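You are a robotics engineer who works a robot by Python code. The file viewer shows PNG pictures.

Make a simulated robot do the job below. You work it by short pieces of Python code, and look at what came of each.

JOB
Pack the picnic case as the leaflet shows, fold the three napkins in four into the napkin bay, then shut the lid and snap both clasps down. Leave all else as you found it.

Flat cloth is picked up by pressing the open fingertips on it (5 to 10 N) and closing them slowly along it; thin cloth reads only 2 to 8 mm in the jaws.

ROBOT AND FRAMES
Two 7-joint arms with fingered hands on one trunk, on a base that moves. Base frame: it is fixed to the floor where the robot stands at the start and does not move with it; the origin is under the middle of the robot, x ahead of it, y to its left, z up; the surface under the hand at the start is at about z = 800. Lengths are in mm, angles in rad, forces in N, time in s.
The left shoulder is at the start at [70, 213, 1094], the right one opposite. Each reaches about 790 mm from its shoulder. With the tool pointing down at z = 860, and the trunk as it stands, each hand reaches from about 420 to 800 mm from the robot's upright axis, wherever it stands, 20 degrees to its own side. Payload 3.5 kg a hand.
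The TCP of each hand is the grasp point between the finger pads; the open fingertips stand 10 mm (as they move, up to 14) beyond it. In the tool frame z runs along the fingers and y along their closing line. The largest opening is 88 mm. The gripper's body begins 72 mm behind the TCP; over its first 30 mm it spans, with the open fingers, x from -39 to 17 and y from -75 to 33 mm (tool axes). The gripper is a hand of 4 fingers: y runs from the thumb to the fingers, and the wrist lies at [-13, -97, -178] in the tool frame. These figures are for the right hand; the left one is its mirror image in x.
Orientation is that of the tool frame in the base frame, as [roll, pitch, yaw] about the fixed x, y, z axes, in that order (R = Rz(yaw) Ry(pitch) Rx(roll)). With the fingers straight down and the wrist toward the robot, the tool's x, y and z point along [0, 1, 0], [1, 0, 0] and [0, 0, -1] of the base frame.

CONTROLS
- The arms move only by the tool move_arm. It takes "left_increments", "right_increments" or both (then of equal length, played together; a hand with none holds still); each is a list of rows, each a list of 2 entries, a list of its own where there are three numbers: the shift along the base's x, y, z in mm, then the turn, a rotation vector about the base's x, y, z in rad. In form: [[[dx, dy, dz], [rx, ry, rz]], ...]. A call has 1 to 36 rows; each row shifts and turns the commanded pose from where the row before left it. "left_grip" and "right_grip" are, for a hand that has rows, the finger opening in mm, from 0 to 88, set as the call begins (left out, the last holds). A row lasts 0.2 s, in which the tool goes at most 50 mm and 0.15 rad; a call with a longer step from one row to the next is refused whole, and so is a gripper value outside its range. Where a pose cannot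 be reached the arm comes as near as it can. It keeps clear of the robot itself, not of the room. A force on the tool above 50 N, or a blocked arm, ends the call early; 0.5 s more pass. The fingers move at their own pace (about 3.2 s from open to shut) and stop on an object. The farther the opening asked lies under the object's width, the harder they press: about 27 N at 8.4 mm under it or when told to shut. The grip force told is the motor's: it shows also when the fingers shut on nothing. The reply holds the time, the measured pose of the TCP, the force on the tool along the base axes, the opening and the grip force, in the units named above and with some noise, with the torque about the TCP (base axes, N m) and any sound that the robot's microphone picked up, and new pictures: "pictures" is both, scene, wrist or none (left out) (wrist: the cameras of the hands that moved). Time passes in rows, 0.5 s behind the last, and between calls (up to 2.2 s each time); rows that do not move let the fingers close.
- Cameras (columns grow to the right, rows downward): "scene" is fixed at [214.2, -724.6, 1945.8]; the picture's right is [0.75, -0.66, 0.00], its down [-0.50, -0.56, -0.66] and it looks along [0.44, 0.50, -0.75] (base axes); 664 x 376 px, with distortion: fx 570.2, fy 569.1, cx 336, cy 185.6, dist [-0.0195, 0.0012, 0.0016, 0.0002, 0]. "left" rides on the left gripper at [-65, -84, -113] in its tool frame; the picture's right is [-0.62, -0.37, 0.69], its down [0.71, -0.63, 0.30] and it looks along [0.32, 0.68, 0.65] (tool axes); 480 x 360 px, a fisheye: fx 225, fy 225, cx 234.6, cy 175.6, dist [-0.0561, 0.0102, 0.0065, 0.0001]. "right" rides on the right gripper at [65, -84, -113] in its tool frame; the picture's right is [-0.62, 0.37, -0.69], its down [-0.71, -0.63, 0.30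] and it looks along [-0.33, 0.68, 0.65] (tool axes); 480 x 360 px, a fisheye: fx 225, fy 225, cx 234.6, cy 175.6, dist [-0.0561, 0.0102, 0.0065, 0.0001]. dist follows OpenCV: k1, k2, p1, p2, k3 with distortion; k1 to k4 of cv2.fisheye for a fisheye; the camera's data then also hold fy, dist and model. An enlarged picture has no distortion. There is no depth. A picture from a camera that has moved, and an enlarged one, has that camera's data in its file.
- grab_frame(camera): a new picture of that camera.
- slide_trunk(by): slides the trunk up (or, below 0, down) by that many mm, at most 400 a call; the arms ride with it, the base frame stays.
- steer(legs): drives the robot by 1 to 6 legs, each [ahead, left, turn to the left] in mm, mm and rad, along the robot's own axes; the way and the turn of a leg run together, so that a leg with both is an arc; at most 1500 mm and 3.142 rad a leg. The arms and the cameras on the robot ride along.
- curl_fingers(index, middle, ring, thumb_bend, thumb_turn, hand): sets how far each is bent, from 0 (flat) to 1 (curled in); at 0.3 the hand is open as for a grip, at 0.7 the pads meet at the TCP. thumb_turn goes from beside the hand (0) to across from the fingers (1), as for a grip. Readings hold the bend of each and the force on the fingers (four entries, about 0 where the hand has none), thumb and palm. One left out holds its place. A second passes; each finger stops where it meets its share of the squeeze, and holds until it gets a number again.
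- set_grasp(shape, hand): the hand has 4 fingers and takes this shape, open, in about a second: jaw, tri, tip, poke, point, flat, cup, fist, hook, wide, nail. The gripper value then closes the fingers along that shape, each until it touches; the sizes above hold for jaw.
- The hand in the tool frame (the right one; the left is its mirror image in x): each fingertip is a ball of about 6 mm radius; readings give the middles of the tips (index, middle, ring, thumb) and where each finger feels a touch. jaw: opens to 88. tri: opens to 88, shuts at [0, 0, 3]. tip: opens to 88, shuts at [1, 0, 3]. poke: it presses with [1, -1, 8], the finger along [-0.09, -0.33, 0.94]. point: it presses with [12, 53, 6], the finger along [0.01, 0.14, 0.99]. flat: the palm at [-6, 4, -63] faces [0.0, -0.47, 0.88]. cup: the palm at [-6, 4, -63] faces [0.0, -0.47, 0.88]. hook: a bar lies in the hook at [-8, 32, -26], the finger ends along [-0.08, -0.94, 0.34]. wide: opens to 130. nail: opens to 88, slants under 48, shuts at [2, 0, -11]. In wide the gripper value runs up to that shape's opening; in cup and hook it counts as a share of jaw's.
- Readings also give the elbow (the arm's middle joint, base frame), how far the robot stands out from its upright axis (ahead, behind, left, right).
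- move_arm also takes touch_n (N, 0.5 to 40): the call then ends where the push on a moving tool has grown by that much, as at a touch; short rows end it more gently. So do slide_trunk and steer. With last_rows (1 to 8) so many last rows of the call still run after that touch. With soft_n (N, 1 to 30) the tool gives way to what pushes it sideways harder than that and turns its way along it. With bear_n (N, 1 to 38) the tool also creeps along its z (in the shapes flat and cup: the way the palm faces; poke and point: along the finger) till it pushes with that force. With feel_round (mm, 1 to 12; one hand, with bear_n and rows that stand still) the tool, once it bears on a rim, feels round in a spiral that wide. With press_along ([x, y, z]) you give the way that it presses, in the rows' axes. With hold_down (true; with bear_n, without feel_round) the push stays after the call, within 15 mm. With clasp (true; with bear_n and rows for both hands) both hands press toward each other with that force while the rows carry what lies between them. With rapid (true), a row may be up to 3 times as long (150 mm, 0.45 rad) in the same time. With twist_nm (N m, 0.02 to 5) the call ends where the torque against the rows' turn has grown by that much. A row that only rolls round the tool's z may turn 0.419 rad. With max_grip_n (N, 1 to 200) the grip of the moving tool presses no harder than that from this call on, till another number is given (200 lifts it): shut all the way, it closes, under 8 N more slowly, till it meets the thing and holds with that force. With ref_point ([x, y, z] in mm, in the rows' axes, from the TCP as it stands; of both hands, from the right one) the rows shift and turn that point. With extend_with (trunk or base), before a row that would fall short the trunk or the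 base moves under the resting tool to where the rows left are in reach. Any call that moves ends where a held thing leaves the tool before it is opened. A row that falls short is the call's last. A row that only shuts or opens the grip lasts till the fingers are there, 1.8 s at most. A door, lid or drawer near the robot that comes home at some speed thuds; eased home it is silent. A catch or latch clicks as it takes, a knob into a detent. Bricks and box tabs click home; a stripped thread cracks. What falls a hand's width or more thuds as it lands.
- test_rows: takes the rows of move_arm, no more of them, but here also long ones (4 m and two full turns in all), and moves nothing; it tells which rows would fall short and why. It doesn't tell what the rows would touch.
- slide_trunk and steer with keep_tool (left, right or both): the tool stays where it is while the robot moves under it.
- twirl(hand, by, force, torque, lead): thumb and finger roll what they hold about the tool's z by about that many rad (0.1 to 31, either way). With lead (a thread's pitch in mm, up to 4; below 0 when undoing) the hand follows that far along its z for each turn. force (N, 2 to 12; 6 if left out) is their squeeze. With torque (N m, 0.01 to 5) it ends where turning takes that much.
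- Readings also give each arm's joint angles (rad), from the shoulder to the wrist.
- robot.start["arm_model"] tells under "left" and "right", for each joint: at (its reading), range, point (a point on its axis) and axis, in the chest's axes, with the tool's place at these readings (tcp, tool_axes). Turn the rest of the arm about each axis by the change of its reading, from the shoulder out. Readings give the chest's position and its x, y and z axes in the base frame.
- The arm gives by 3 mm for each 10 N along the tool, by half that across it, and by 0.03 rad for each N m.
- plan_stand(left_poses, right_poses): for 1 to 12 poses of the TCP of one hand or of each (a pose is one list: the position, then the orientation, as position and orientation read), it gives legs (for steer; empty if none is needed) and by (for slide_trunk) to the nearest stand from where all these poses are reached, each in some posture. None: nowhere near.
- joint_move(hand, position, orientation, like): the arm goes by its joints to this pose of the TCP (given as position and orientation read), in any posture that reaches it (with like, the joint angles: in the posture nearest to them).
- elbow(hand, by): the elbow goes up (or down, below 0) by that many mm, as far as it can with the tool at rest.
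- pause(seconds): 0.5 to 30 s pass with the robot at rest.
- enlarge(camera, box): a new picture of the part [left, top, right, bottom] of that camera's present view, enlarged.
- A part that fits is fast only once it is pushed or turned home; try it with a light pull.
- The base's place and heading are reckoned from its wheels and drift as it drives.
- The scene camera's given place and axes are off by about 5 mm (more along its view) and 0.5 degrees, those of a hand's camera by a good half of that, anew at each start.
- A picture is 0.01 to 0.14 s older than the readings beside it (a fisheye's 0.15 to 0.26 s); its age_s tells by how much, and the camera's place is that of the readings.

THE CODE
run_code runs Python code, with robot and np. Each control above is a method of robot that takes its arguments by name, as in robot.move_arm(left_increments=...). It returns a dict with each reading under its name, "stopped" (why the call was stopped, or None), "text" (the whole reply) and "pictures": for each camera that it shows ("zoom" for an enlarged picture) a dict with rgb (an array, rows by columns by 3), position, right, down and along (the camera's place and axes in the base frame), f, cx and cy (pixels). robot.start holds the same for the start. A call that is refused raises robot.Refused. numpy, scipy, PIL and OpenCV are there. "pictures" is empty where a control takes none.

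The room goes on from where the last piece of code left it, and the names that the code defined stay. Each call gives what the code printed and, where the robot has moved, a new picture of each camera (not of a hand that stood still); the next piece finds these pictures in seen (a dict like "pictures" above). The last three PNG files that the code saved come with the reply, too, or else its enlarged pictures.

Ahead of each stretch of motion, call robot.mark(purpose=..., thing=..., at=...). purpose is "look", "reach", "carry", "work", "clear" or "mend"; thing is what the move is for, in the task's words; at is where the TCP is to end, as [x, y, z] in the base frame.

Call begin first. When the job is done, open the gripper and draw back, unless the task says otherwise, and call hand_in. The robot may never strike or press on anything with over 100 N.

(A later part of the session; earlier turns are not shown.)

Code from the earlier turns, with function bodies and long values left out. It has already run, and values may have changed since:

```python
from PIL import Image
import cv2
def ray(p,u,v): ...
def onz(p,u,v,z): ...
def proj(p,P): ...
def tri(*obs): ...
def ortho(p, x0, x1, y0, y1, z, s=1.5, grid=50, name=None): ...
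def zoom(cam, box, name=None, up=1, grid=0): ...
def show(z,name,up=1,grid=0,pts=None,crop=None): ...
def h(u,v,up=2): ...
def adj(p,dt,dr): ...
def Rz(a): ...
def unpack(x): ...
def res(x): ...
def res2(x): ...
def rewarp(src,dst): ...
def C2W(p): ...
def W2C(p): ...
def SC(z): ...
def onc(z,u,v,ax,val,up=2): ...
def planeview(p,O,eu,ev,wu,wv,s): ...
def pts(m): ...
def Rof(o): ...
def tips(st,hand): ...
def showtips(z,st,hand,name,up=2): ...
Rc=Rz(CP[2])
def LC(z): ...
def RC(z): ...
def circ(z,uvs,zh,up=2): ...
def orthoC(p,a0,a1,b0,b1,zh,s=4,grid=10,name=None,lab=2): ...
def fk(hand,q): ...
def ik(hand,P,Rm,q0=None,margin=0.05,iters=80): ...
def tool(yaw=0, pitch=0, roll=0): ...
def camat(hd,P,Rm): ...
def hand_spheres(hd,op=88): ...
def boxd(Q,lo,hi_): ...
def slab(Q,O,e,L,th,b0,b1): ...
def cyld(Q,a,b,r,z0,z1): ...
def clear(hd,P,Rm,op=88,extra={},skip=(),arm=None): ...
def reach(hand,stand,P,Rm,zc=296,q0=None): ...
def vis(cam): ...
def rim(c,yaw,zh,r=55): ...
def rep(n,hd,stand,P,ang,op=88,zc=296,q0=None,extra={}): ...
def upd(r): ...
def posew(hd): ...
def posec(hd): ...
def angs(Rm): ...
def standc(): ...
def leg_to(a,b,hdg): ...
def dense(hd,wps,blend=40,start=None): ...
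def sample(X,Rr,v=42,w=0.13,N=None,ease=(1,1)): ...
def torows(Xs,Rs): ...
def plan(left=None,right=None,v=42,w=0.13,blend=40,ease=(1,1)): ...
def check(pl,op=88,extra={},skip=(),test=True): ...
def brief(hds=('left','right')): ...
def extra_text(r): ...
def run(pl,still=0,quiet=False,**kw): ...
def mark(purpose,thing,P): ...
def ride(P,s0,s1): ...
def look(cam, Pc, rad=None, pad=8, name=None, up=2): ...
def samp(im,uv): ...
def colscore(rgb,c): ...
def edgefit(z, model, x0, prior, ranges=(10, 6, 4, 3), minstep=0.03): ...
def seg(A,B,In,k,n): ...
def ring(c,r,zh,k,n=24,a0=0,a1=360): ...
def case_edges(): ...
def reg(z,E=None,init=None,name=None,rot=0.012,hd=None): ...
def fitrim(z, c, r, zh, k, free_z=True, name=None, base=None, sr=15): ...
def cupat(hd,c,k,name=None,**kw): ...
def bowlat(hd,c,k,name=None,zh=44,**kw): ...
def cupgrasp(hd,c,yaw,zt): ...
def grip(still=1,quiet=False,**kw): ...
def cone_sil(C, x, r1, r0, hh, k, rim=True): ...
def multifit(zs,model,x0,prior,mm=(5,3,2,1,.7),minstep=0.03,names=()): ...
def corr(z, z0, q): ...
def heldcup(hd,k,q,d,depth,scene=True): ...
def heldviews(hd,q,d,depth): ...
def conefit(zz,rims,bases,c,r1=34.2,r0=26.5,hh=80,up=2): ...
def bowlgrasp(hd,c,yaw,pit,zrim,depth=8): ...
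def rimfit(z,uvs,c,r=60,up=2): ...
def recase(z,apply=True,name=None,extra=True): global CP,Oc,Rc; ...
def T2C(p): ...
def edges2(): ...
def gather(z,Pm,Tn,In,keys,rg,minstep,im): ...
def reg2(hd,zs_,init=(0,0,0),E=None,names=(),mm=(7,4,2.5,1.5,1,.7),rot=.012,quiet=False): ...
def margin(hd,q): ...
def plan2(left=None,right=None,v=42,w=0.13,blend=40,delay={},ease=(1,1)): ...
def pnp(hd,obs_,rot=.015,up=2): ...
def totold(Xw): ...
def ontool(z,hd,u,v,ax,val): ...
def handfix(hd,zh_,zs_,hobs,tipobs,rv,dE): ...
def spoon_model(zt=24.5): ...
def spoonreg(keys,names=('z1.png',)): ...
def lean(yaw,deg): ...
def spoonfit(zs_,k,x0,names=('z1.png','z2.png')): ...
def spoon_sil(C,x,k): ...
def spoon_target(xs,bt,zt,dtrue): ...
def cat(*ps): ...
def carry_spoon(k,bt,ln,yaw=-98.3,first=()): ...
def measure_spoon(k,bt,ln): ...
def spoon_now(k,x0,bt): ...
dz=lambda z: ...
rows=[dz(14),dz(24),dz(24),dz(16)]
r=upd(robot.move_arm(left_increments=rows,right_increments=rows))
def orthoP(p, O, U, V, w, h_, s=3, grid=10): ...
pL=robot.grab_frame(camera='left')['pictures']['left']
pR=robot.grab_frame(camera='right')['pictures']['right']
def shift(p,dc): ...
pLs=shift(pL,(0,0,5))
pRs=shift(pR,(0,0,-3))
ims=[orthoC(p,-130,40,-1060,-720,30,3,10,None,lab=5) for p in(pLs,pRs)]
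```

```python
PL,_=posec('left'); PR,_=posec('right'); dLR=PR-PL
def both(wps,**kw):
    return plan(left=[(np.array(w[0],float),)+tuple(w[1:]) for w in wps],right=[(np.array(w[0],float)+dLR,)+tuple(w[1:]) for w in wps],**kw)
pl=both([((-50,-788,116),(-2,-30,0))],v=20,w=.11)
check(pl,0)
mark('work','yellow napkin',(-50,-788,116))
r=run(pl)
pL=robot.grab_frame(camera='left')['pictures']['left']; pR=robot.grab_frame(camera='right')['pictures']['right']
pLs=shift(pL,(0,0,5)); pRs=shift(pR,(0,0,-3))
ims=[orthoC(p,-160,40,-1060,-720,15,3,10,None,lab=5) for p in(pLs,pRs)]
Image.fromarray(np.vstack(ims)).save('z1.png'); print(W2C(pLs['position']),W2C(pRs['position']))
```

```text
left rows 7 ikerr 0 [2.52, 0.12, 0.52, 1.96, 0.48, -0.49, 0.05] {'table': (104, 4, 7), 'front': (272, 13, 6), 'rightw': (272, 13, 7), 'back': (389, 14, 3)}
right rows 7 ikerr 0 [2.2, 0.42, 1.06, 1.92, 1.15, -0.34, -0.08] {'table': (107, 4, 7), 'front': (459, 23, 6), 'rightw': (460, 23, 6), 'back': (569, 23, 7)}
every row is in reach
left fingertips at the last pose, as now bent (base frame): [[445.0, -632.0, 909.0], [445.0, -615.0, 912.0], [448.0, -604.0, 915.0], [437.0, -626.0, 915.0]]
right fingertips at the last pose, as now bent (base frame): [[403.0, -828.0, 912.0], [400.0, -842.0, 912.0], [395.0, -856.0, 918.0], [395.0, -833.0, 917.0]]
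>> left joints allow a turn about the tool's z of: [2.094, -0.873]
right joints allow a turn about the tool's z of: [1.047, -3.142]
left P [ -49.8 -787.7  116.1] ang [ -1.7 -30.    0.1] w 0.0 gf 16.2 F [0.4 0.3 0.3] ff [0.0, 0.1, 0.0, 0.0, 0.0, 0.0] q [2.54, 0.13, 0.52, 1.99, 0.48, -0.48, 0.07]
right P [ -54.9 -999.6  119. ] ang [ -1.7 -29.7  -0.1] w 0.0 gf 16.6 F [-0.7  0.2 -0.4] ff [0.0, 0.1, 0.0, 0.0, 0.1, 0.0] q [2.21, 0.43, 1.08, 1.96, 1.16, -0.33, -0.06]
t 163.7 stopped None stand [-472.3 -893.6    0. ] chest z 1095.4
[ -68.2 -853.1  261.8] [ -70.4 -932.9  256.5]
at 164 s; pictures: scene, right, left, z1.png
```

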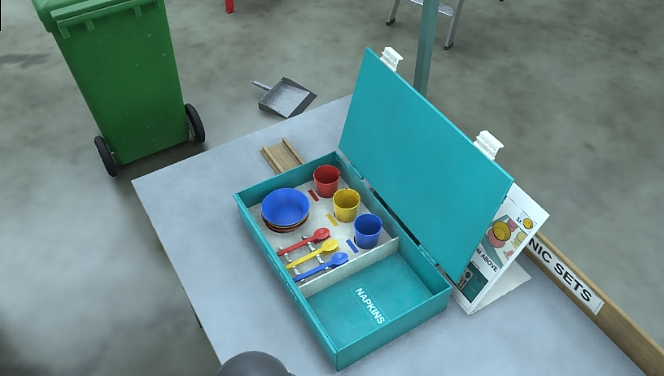

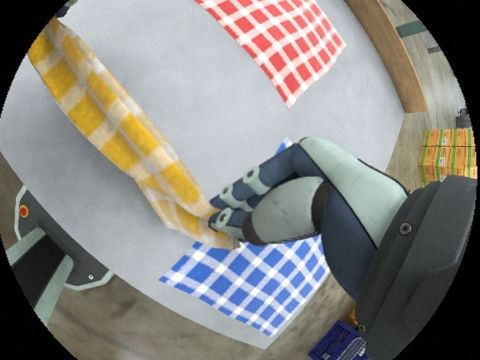

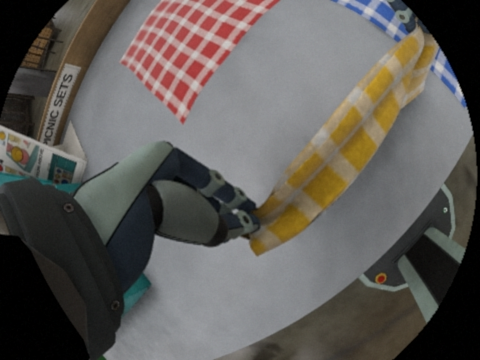

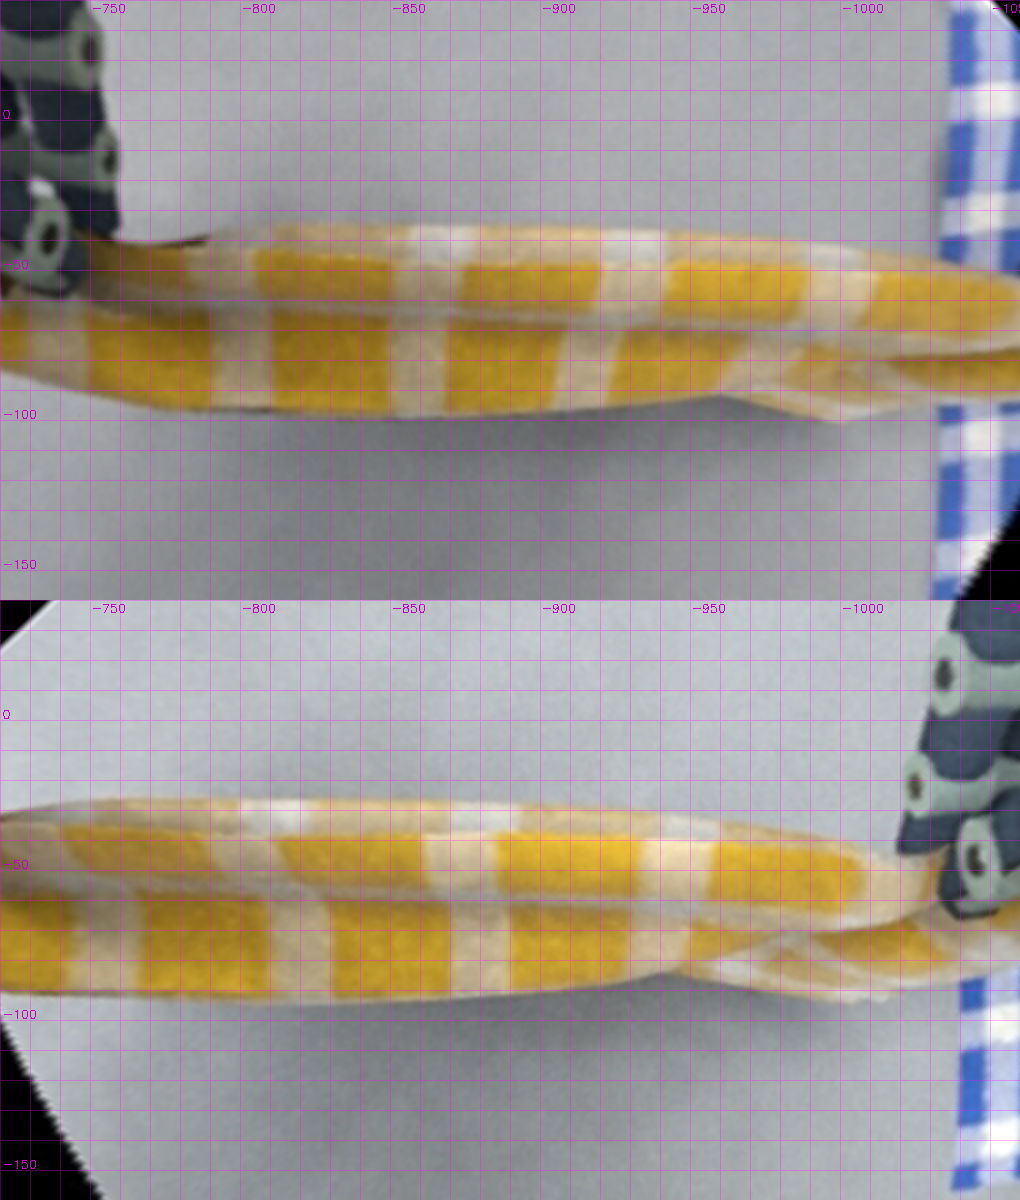

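```python
pl=both([((-25,-788,101),(-2,-30,0)),((25,-788,76),(-2,-30,0)),((58,-788,48),(-2,-28,0)),((72,-788,27),(-2,-25,0))],v=16,w=.11,blend=25)
check(pl,30)
mark('work','yellow napkin',(72,-788,27))
r=run(pl)
def two(a0,a1,b0,b1,z=2,s=3,name='z1.png',hor=False):
    global pLs,pRs
    pL=robot.grab_frame(camera='left')['pictures']['left']; pR=robot.grab_frame(camera='right')['pictures']['right']
    pLs=shift(pL,(0,0,5)); pRs=shift(pR,(0,0,-3))
    ims=[orthoC(p,a0,a1,b0,b1,z,s,10,None,lab=5) for p in(pLs,pRs)]
    Image.fromarray((np.hstack if hor else np.vstack)(ims)).save(name)
two(-90,120,-1060,-720,3)
```

```text
left rows 11 ikerr 0 [2.11, -0.01, 0.39, 1.43, 0.4, -0.46, -0.08] {'table': (9, 4, 11), 'rightw': (256, 20, 11), 'front': (265, 20, 11), 'leaf': (300, 14, 11)}
right rows 11 ikerr 0 [1.92, 0.22, 0.9, 1.36, 0.97, -0.26, -0.36] {'table': (13, 4, 11), 'rightw': (431, 23, 11), 'front': (433, 23, 11), 'back': (491, 23, 11)}
every row is in reach
left fingertips at the last pose, as now bent (base frame): [[565.0, -654.0, 820.0], [565.0, -638.0, 822.0], [568.0, -626.0, 826.0], [556.0, -648.0, 825.0]]
right fingertips at the last pose, as now bent (base frame): [[524.0, -852.0, 823.0], [521.0, -865.0, 823.0], [516.0, -879.0, 829.0], [515.0, -856.0, 828.0]]
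>> left joints allow a turn about the tool's z of: [1.571, -0.873]
right joints allow a turn about the tool's z of: [0.873, -1.745]
left P [  71.6 -787.4   27. ] ang [ -1.9 -24.9  -0.1] w 0.0 gf 16.1 F [0.  0.4 0.4] ff [0.1, 0.0, 0.0, 0.0, 0.0, 0.1] q [2.14, 0.0, 0.39, 1.48, 0.4, -0.43, -0.06]
right P [   68.8 -1000.4    29.8] ang [ -2.  -24.9  -0.1] w 0.0 gf 15.8 F [-0.7  0.1 -0.5] ff [0.1, 0.1, 0.0, 0.1, 0.0, 0.0] q [1.95, 0.23, 0.88, 1.42, 0.96, -0.25, -0.33]
t 167.4 stopped None stand [-472.3 -893.6    0. ] chest z 1095.4
at 168 s; pictures: scene, right, left, z1.png
```

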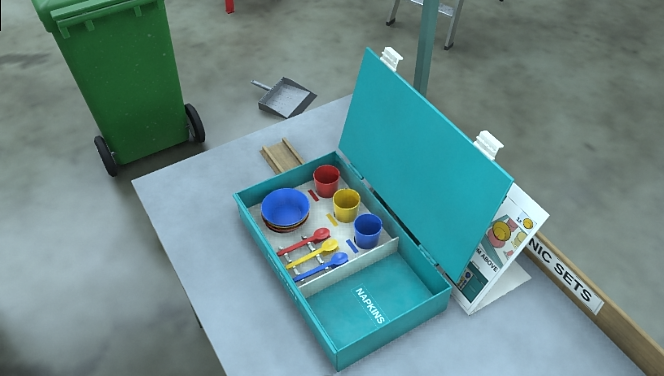

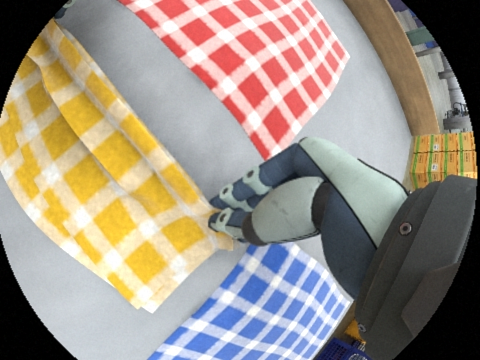

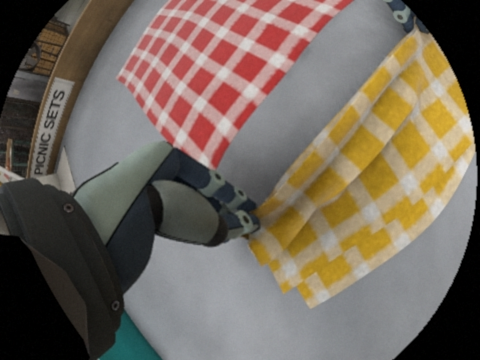

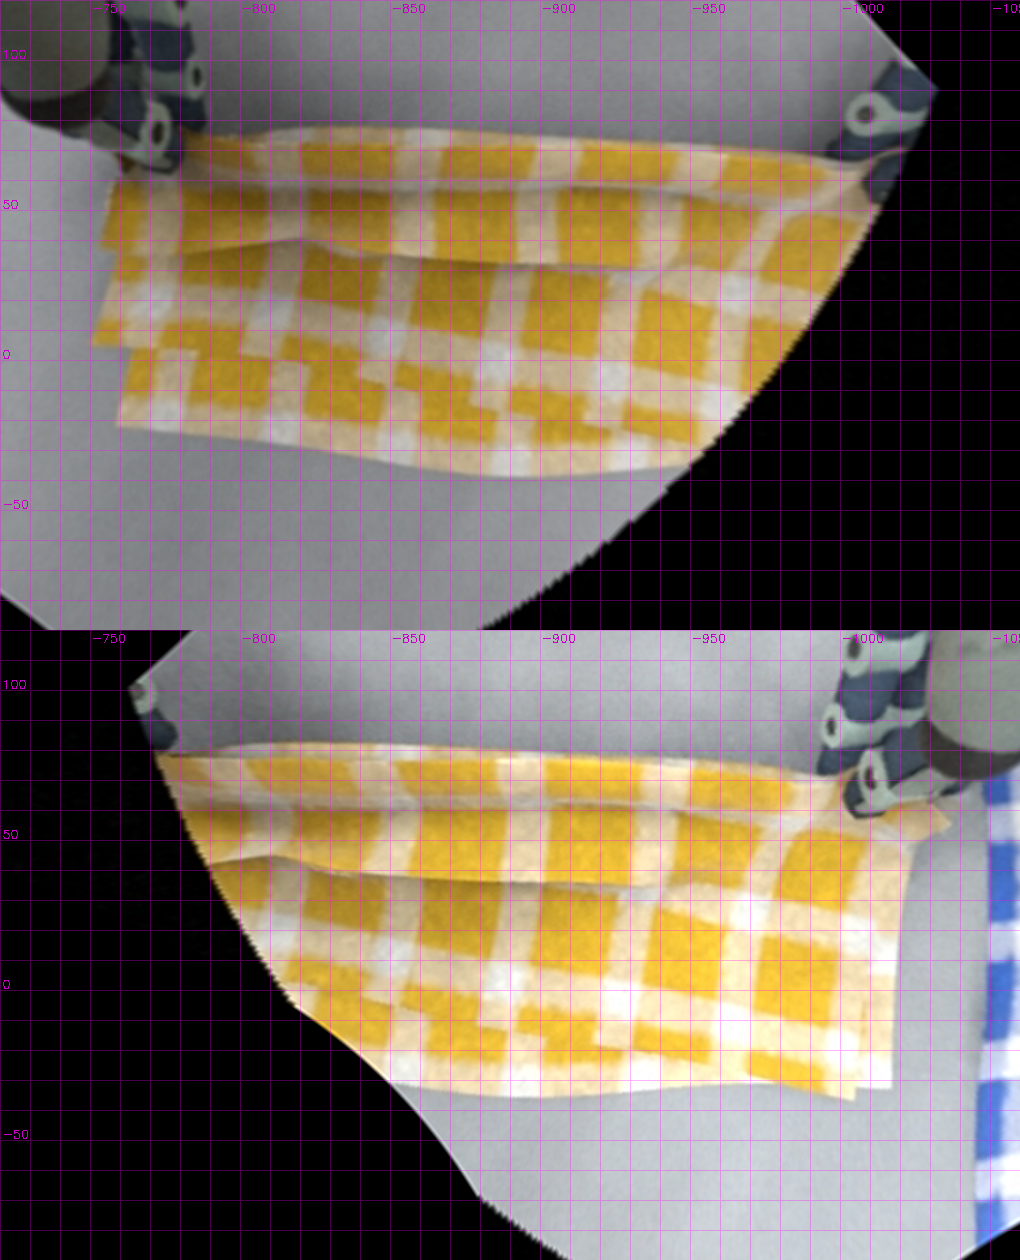

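```python
pl=both([((40,-788,72),(-2,-18,0)),((0,-788,103),(-2,-10,0))],v=20,w=.11,blend=30)
check(pl,0,test=False)
mark('mend','yellow napkin',(0,-788,103))
r=run(pl)
two(-100,90,-1060,-720,5)
```

```text
left rows 7 ikerr 0 [2.51, 0.09, 0.48, 2.05, 0.45, -0.05, 0.1] {'table': (24, 12, 1), 'rightw': (257, 20, 1), 'front': (264, 20, 1), 'leaf': (307, 14, 1)}
right rows 7 ikerr 0 [2.21, 0.41, 0.99, 2.02, 1.06, 0.07, 0.01] {'table': (27, 4, 1), 'rightw': (432, 23, 1), 'front': (433, 23, 1), 'back': (496, 23, 1)}
>> left joints allow a turn about the tool's z of: [4.189, -1.047]
right joints allow a turn about the tool's z of: [1.396, -4.014]
left P [   0.1 -788.6  102.6] ang [ -2.  -10.    0.2] w 0.0 gf 16.2 F [-0.1 -0.1 -0.1] ff [0.1, 0.0, 0.0, 0.0, 0.0, 0.1] q [2.53, 0.1, 0.5, 2.08, 0.47, -0.03, 0.12]
right P [   -4.6 -1000.4   106.8] ang [ -2.2 -10.2   0.3] w 0.0 gf 16.2 F [-0.2  0.2 -0.4] ff [0.0, 0.1, 0.0, 0.0, 0.0, 0.0] q [2.22, 0.42, 1.02, 2.05, 1.09, 0.07, 0.03]
t 169.4 stopped None stand [-472.3 -893.6    0. ] chest z 1094.9
at 169 s; pictures: scene, right, left, z1.png
```

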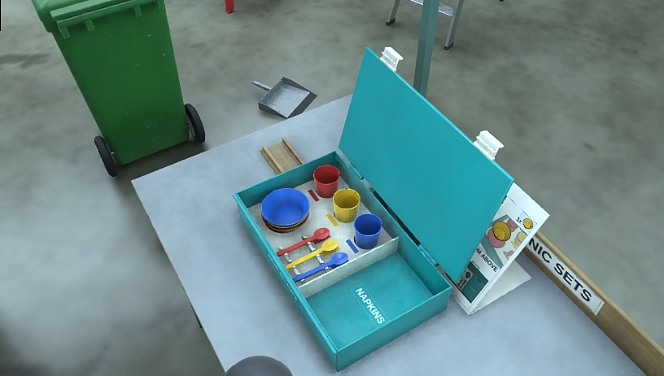

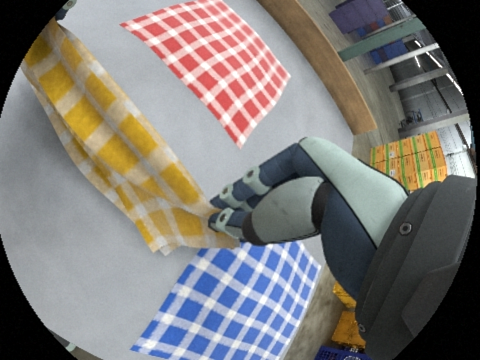

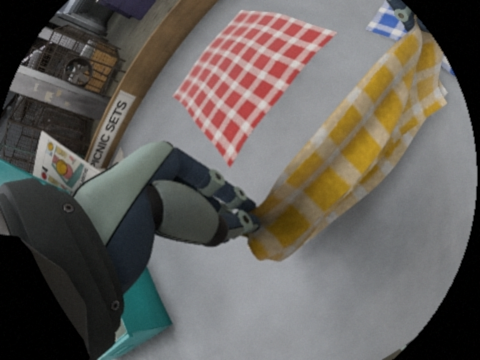

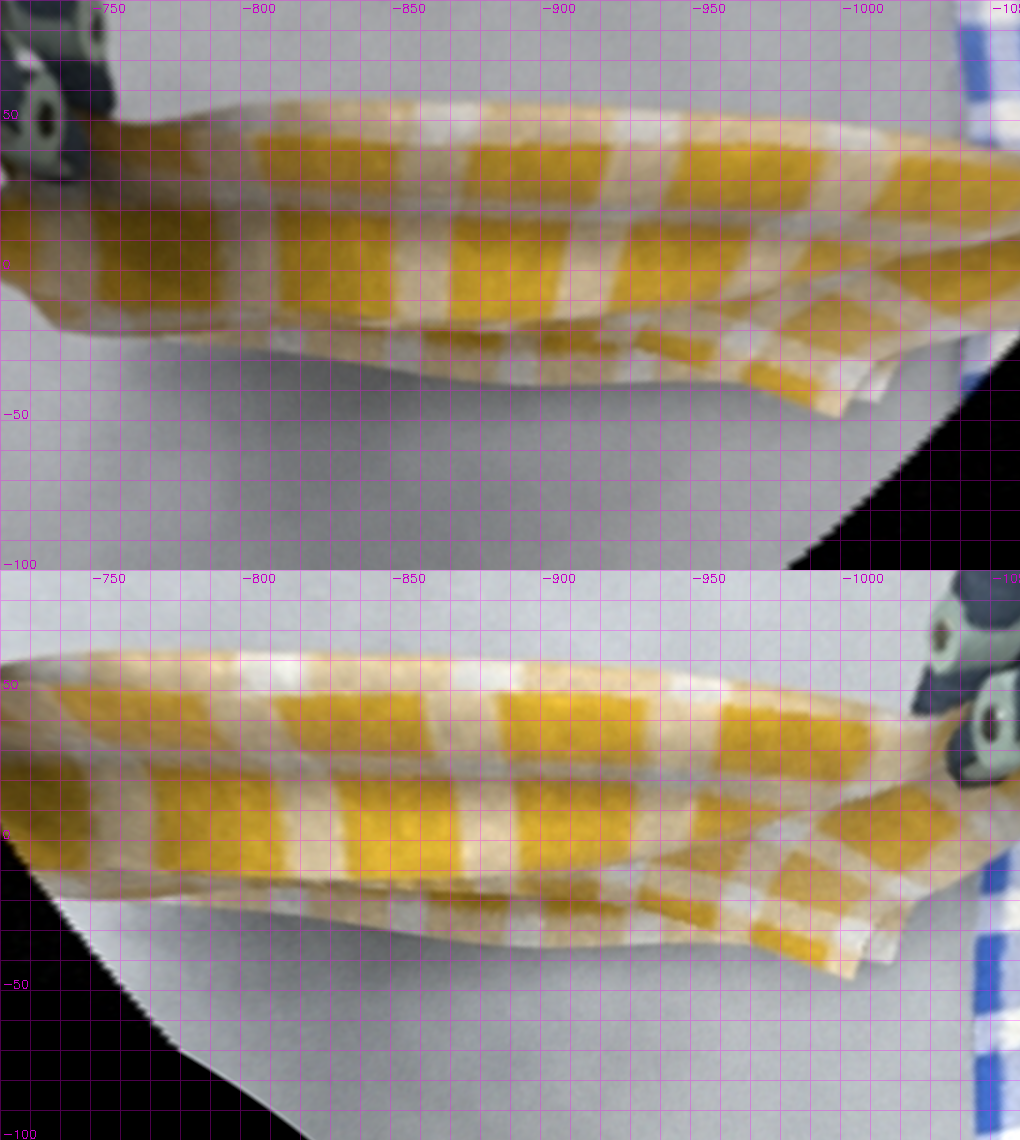

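```python
pl=both([((-25,-788,126),(-2,0,0)),((-55,-788,126),(-2,3,0))],v=20,w=.11,blend=20)
check(pl,0,test=False)
mark('mend','yellow napkin',(-55,-788,126))
r=run(pl)
two(-150,40,-1060,-720,25)
```

```text
left rows 5 ikerr 0 [2.69, 0.06, 0.57, 2.42, 0.55, 0.3, 0.36] {'table': (99, 4, 1), 'front': (272, 12, 1), 'rightw': (272, 12, 1), 'back': (368, 14, 1)}
right rows 5 ikerr 0 [2.34, 0.37, 1.06, 2.42, 1.21, 0.3, 0.44] {'table': (103, 12, 1), 'front': (451, 23, 1), 'rightw': (452, 23, 1), 'leaf': (559, 6, 1)}
>> left joints allow a turn about the tool's z of: [3.316, -0.873]
right joints allow a turn about the tool's z of: [3.491, -3.491]
left P [ -55.5 -787.8  125.9] ang [-2.   2.9 -0.3] w 0.0 gf 16.1 F [ 0.3 -0.8  0.2] ff [0.0, 0.0, 0.0, 0.0, 0.1, 0.0] q [2.71, 0.06, 0.58, 2.45, 0.55, 0.31, 0.38]
right P [  -59.3 -1000.2   129.4] ang [-2.1  2.8 -0.1] w 0.0 gf 15.7 F [-0.2  0.5 -0.7] ff [0.0, 0.1, 0.0, 0.0, 0.1, 0.0] q [2.34, 0.36, 1.08, 2.44, 1.23, 0.29, 0.48]
t 171.0 stopped None stand [-472.3 -893.6    0. ] chest z 1095.6
at 171 s; pictures: scene, right, left, z1.png
```

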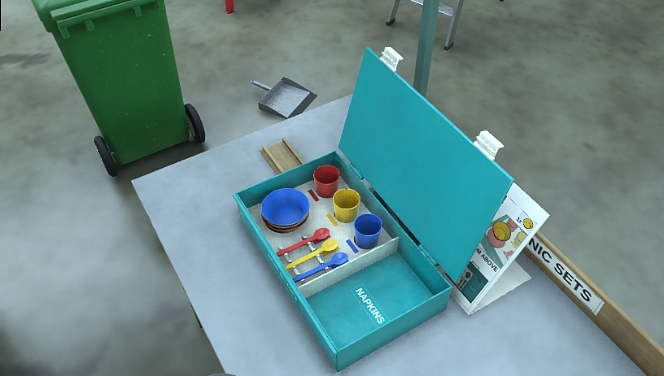

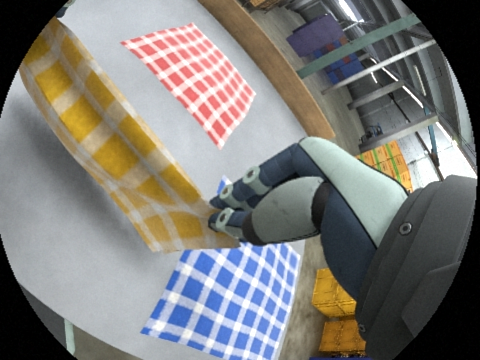

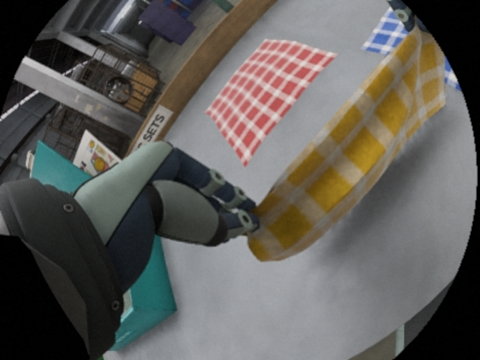

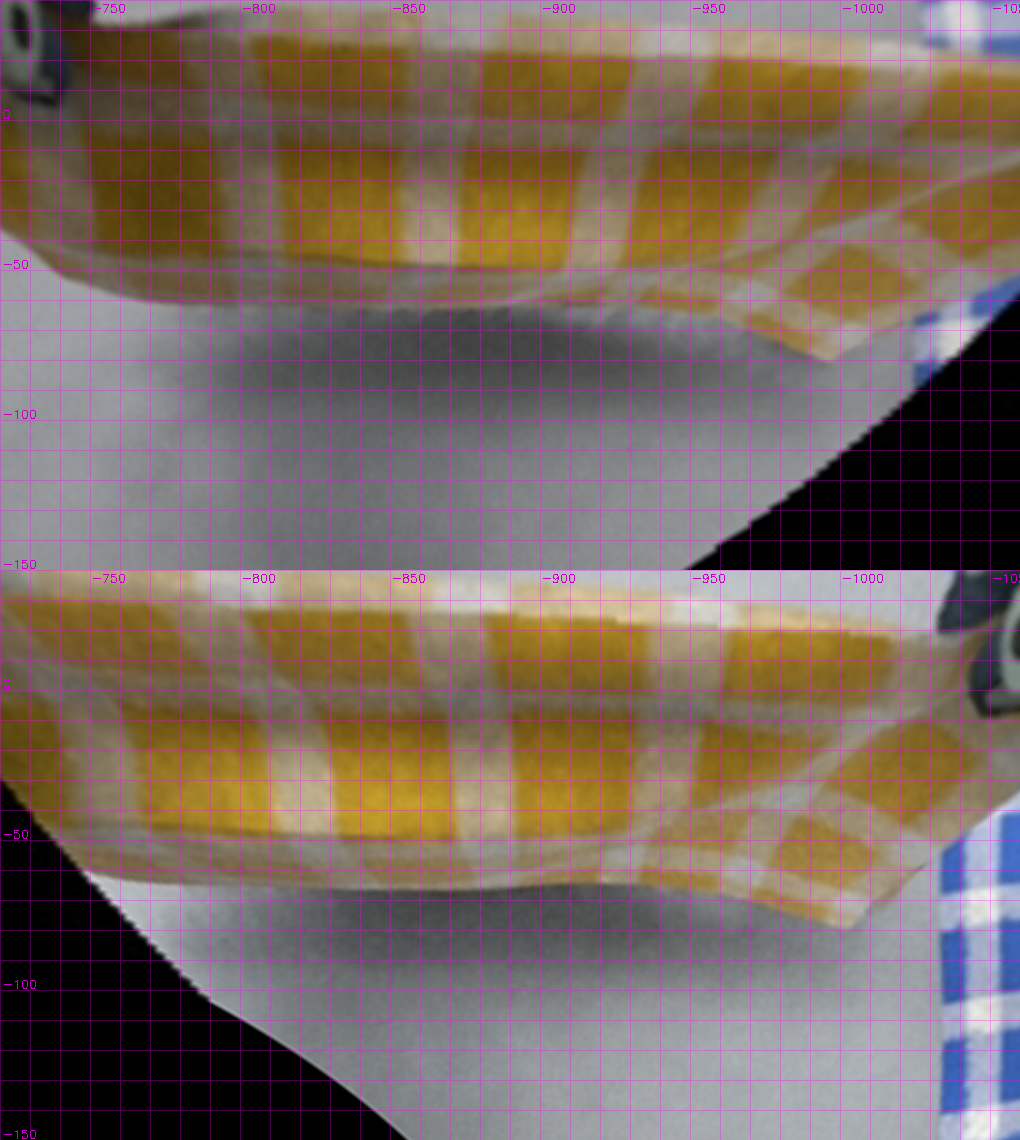

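```python
zl=look('left',[(-60,-760,130),(-60,-900,130),(-80,-750,20),(-80,-900,20)],pad=10,name='z1.png')
zr=look('right',[(-60,-1020,130),(-60,-880,130),(-80,-1020,20),(-80,-880,20)],pad=10,name='z2.png')
zr2=look('right',[(-60,-780,130),(-60,-880,130),(-80,-760,20),(-80,-880,20)],pad=10,name='z3.png')
```

```text
at 172 s; pictures: z1.png, z2.png, z3.png
```

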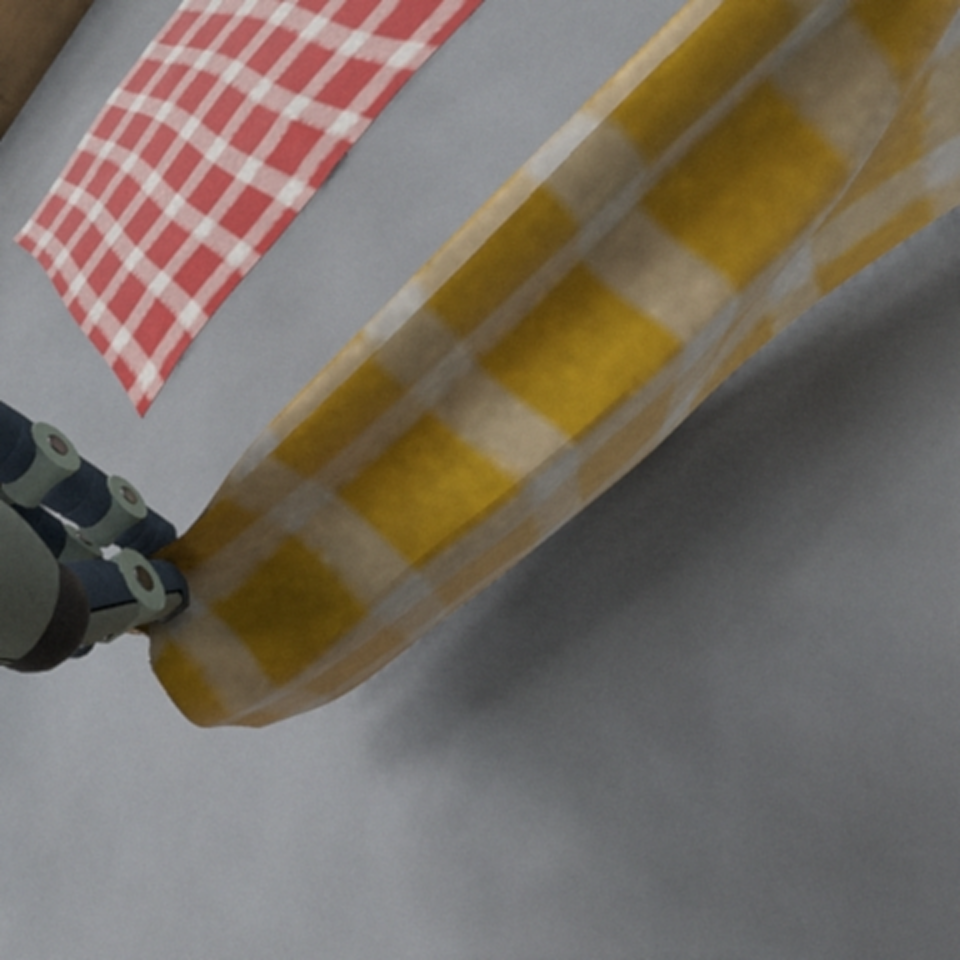

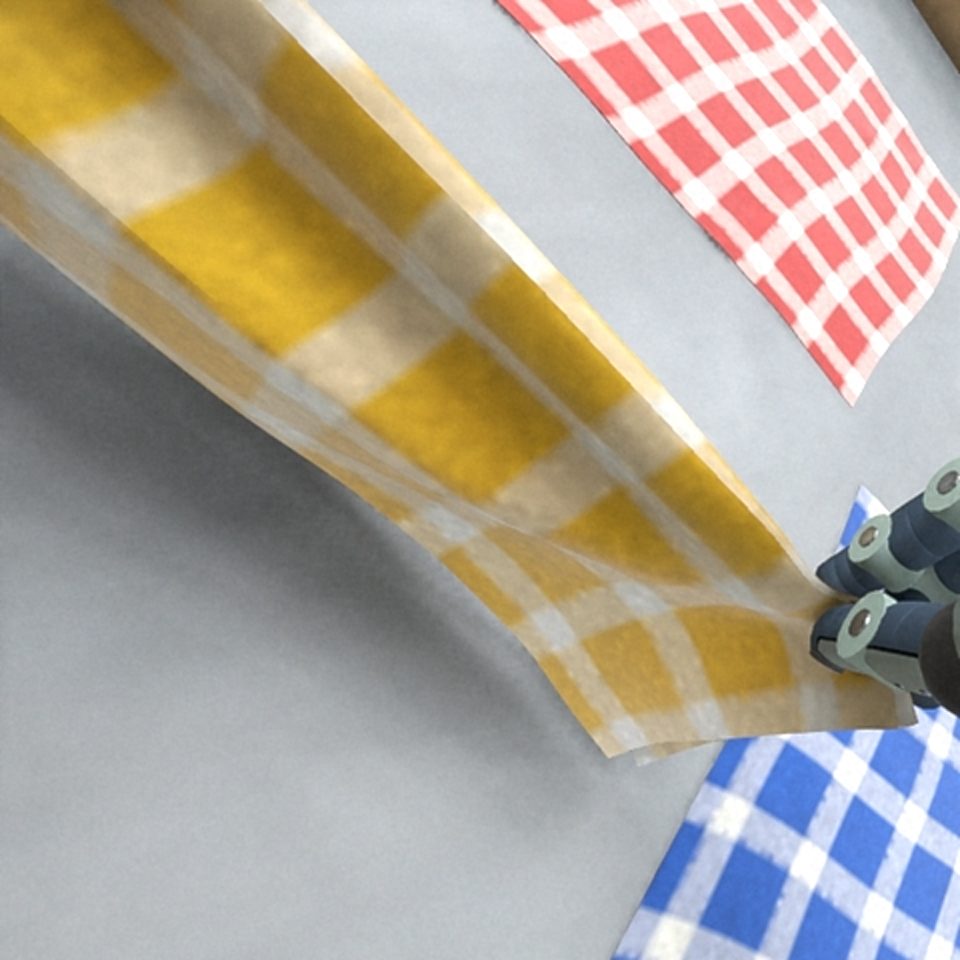

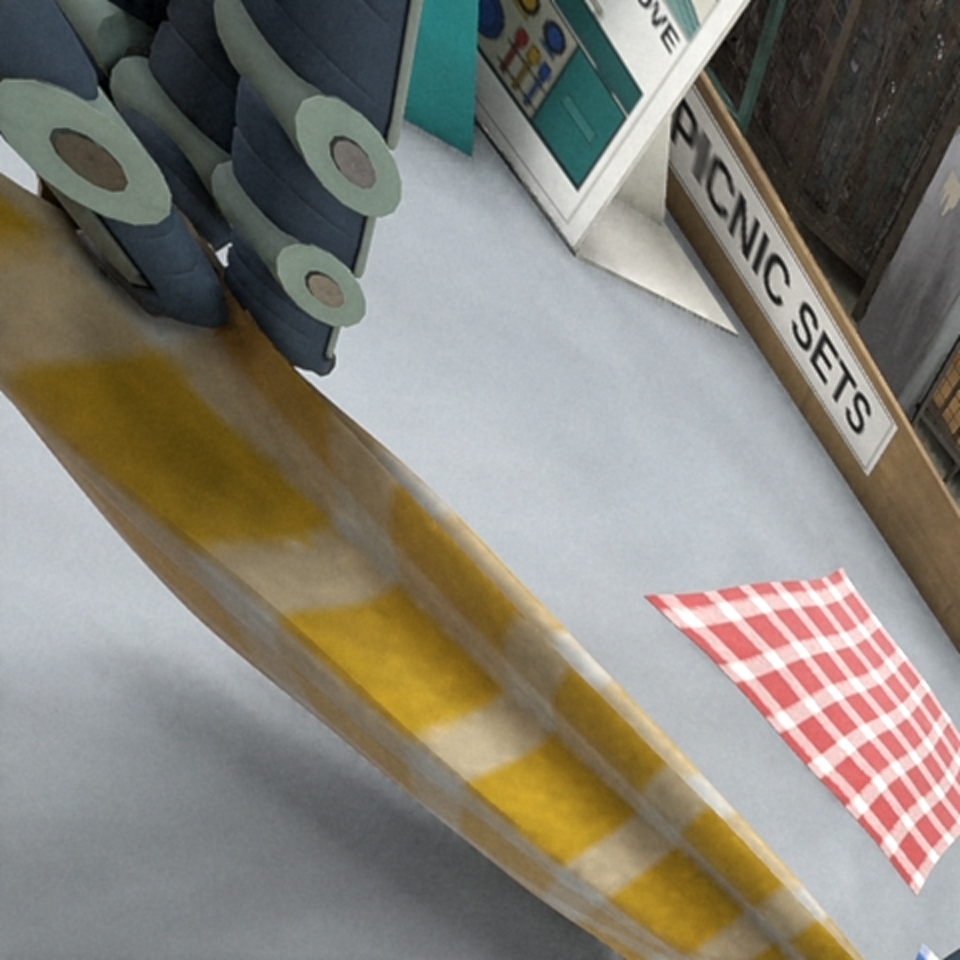

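```python
pl=both([((25,-788,130),(-2,24,0))],v=22,w=.11,blend=20)
check(pl,0,test=True)
mark('mend','yellow napkin',(25,-788,130))
r=run(pl)
two(-30,160,-1060,-720,25)
```

```text
left rows 5 ikerr 0 [2.52, -0.09, 0.48, 2.31, 0.64, 0.76, 0.49] {'table': (117, 0, 1), 'front': (273, 12, 2), 'rightw': (273, 12, 2), 'back': (363, 13, 5)}
right rows 5 ikerr 0 [2.22, 0.23, 0.91, 2.3, 1.3, 0.77, 0.54] {'table': (120, 0, 1), 'front': (444, 23, 5), 'rightw': (445, 23, 5), 'leaf': (557, 5, 5)}
every row is in reach
left fingertips at the last pose, as now bent (base frame): [[523.0, -647.0, 927.0], [522.0, -630.0, 926.0], [523.0, -618.0, 928.0], [513.0, -640.0, 923.0]]
right fingertips at the last pose, as now bent (base frame): [[481.0, -843.0, 929.0], [478.0, -857.0, 929.0], [469.0, -871.0, 931.0], [471.0, -847.0, 926.0]]
>> left joints allow a turn about the tool's z of: [0.0, -0.349]
right joints allow a turn about the tool's z of: [0.698, 0.0]
left P [  25.4 -788.4  131. ] ang [-2.2 24.2  0.1] w 0.0 gf 15.7 F [-0.3 -1.  -0.6] ff [0.0, 0.1, 0.0, 0.0, 0.1, 0.0] q [2.54, -0.11, 0.48, 2.34, 0.66, 0.76, 0.54]
right P [   21.1 -1000.5   133.3] ang [-2.  24.1 -0. ] w 0.0 gf 15.8 F [-0.   0.8 -0.4] ff [0.0, 0.0, 0.0, 0.0, 0.0, 0.0] q [2.33, 0.13, 0.82, 2.33, 1.2, 0.75, 0.63]
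t 173.4 stopped None stand [-472.3 -893.6    0. ] chest z 1095.2
at 174 s; pictures: scene, right, left, z1.png
```

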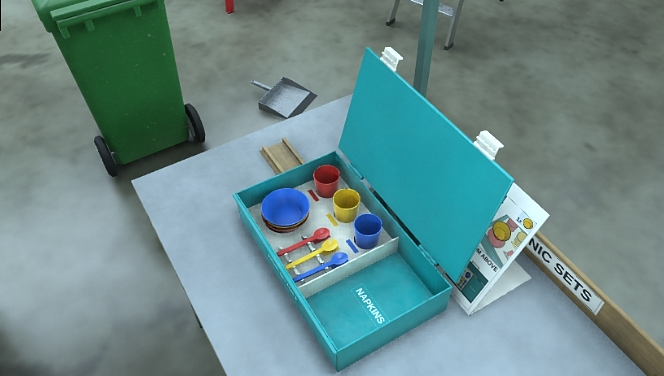

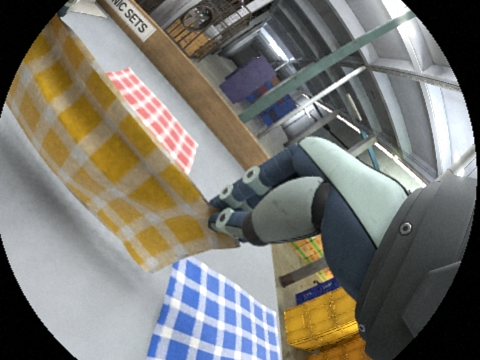

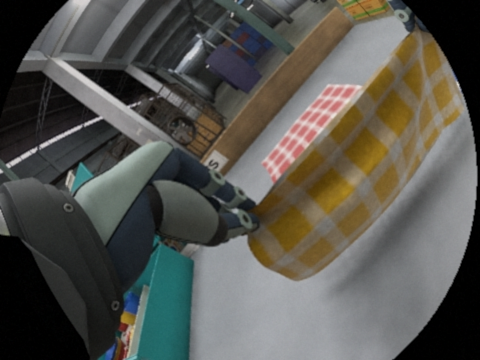

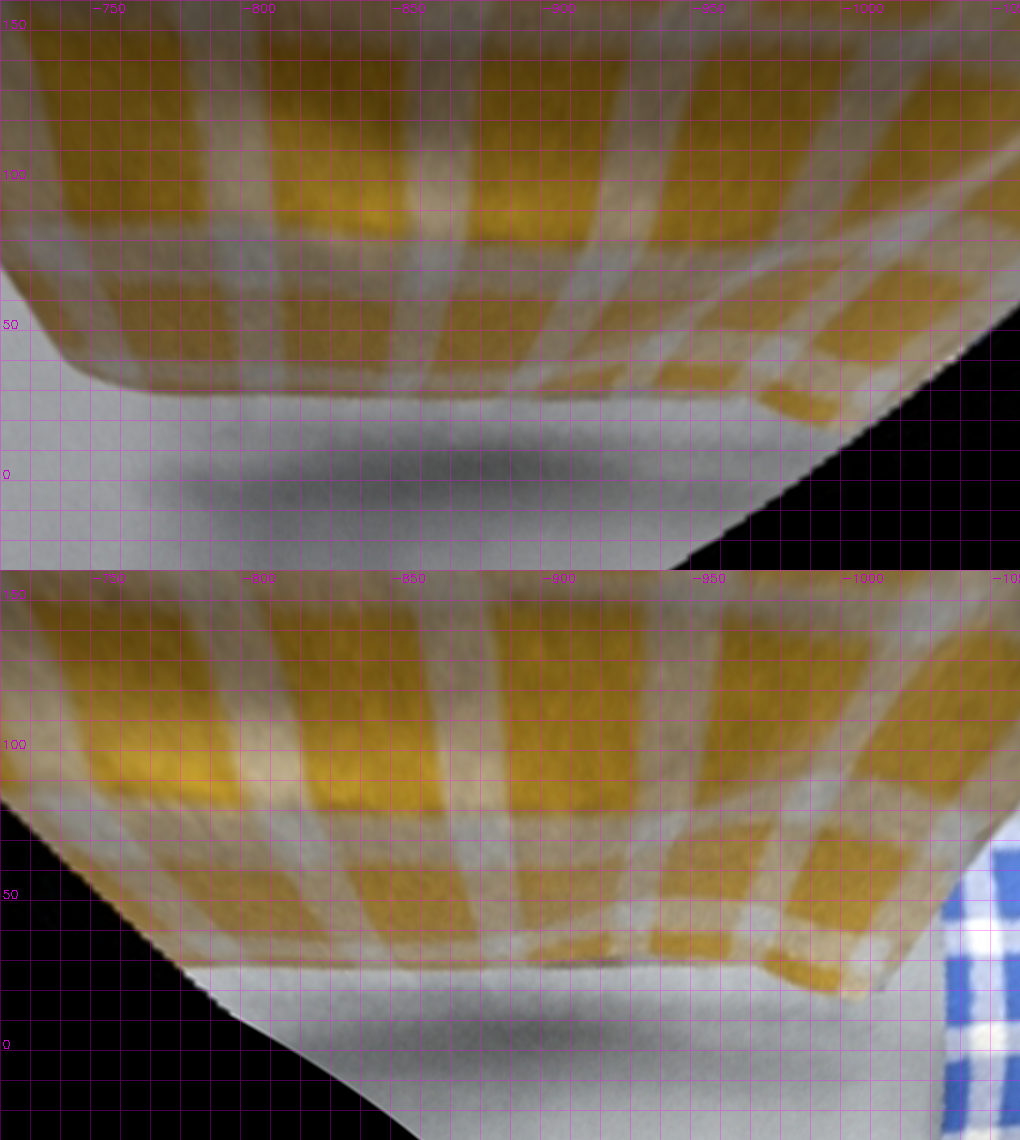

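```python
pl=both([((-32,-788,118),(-2,12,0),14),((-28,-788,97),(-2,11,0),10),((28,-788,88),(-2,9,0),25),((58,-788,68),(-2,6,0))],v=15,w=.11,blend=20)
check(pl,0,test=True)
mark('work','yellow napkin',(58,-788,68))
r=run(pl)
two(-70,130,-1060,-720,4)
```

```text
left rows 13 ikerr 0 [2.34, 0.02, 0.42, 2.0, 0.43, 0.36, 0.12] {'table': (58, 0, 13), 'rightw': (260, 20, 13), 'front': (260, 20, 13), 'back': (330, 14, 13)}
right rows 13 ikerr 0 [2.15, 0.3, 0.81, 1.98, 0.88, 0.45, 0.04] {'table': (62, 0, 13), 'front': (431, 23, 13), 'rightw': (432, 23, 13), 'leaf': (522, 5, 13)}
every row is in reach
left fingertips at the last pose, as now bent (base frame): [[554.0, -652.0, 862.0], [553.0, -635.0, 863.0], [554.0, -623.0, 866.0], [544.0, -646.0, 862.0]]
right fingertips at the last pose, as now bent (base frame): [[512.0, -849.0, 865.0], [509.0, -862.0, 865.0], [502.0, -876.0, 869.0], [502.0, -853.0, 865.0]]
>> left joints allow a turn about the tool's z of: [4.014, -1.571]
right joints allow a turn about the tool's z of: [1.745, -3.665]
left P [  58.2 -786.9   67.1] ang [-1.9  5.9  0.3] w 0.0 gf 16.0 F [-0.1 -0.5 -0.4] ff [0.0, 0.1, 0.0, 0.1, 0.0, 0.0] q [2.36, 0.02, 0.42, 2.03, 0.44, 0.38, 0.14]
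right P [   53.5 -1000.3    70.6] ang [-2.1  6.3 -0. ] w 0.0 gf 15.9 F [-0.1  0.6 -0.4] ff [0.1, 0.0, 0.1, 0.0, 0.0, 0.0] q [2.16, 0.29, 0.81, 2.02, 0.89, 0.47, 0.08]
t 176.8 stopped None stand [-472.3 -893.6    0. ] chest z 1095.1
at 177 s; pictures: scene, right, left, z1.png
```

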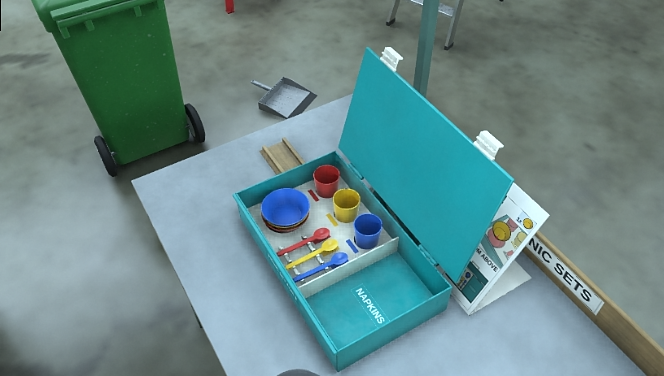

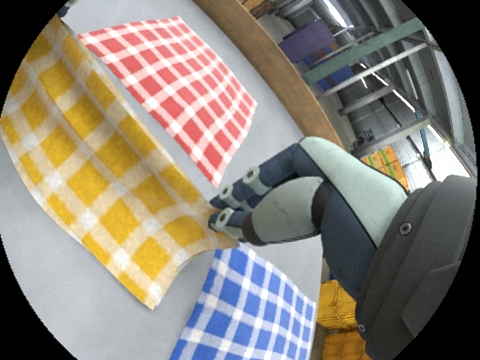

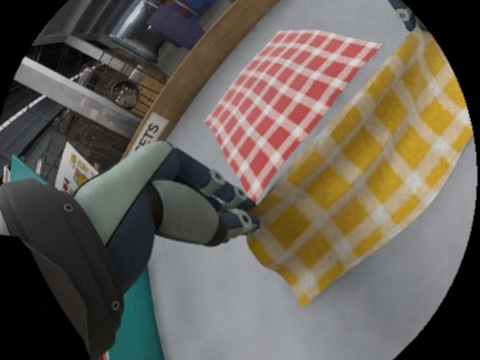

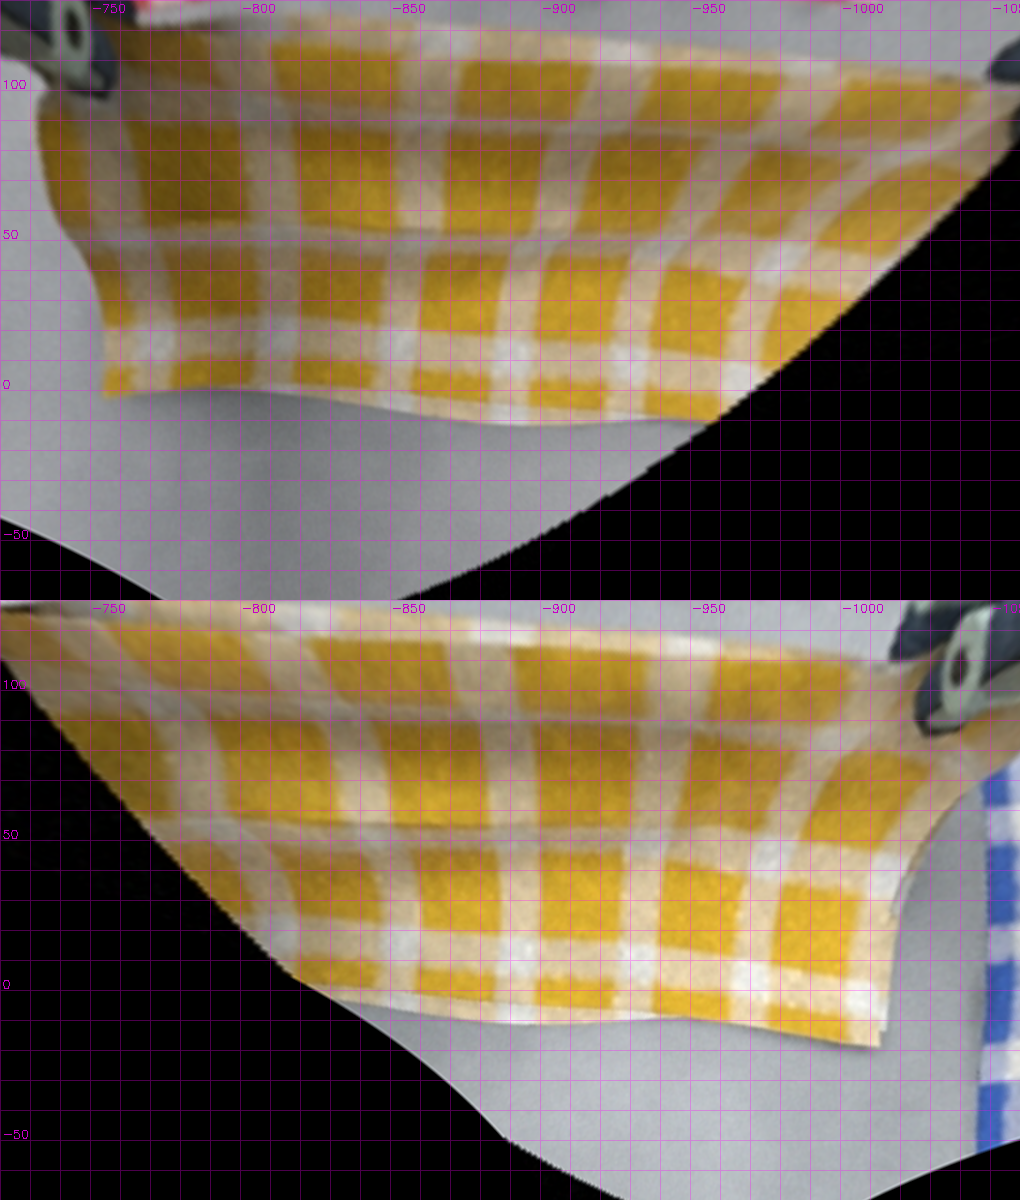

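```python
pl=both([((86,-788,46),(-2,2,0)),((103,-788,19),(-2,-4,0))],v=15,w=.11,blend=20)
mark('work','yellow napkin',(103,-788,19))
r=run(pl)
two(-50,160,-1060,-720,4,name='z1.png')
mark('clear','yellow napkin',(103,-788,22))
rows=[dz(0),dz(0),dz(0),dz(1),dz(1),dz(1)]
r=upd(robot.move_arm(left_increments=rows,right_increments=rows,left_grip=32,right_grip=32)); extra_text(r); brief()
two(-50,160,-1060,-720,4,name='z2.png')
```

```text
>> left joints allow a turn about the tool's z of: [2.094, -1.222]
right joints allow a turn about the tool's z of: [1.222, -2.269]
left P [ 103.  -788.4   19.1] ang [-1.9 -4.   0.2] w 0.0 gf 15.7 F [ 0.2 -0.2 -0.1] ff [0.0, 0.0, 0.1, 0.0, 0.1, 0.0] q [2.16, 0.0, 0.37, 1.67, 0.36, 0.08, 0.0]
right P [  99.6 -999.7   22.8] ang [-2.  -3.9 -0.2] w 0.0 gf 16.3 F [-0.1 -0.1  0.1] ff [0.0, 0.0, 0.0, 0.0, 0.0, 0.0] q [2.0, 0.24, 0.77, 1.65, 0.76, 0.2, -0.16]
t 178.4 stopped None stand [-472.3 -893.6    0. ] chest z 1095.1
>> left joints allow a turn about the tool's z of: [2.094, -1.222]
right joints allow a turn about the tool's z of: [1.222, -2.269]
left P [ 103.1 -788.5   22. ] ang [-1.9 -4.   0.2] w 34.1 gf 0.0 F [ 0.   0.  -0.1] ff [0.1, 0.1, 0.0, 0.1, 0.1, 0.0] q [2.17, 0.0, 0.38, 1.67, 0.36, 0.08, 0.01]
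right P [   99.3 -1000.4    25.6] ang [-2.1 -3.8 -0.2] w 32.2 gf 0.0 F [ 0.2 -0.2 -0.5] ff [0.0, 0.0, 0.0, 0.1, 0.1, 0.0] q [2.01, 0.24, 0.77, 1.65, 0.77, 0.2, -0.16]
t 180.7 stopped None stand [-472.3 -893.6    0. ] chest z 1095.0
at 181 s; pictures: scene, right, left, z1.png, z2.png
```

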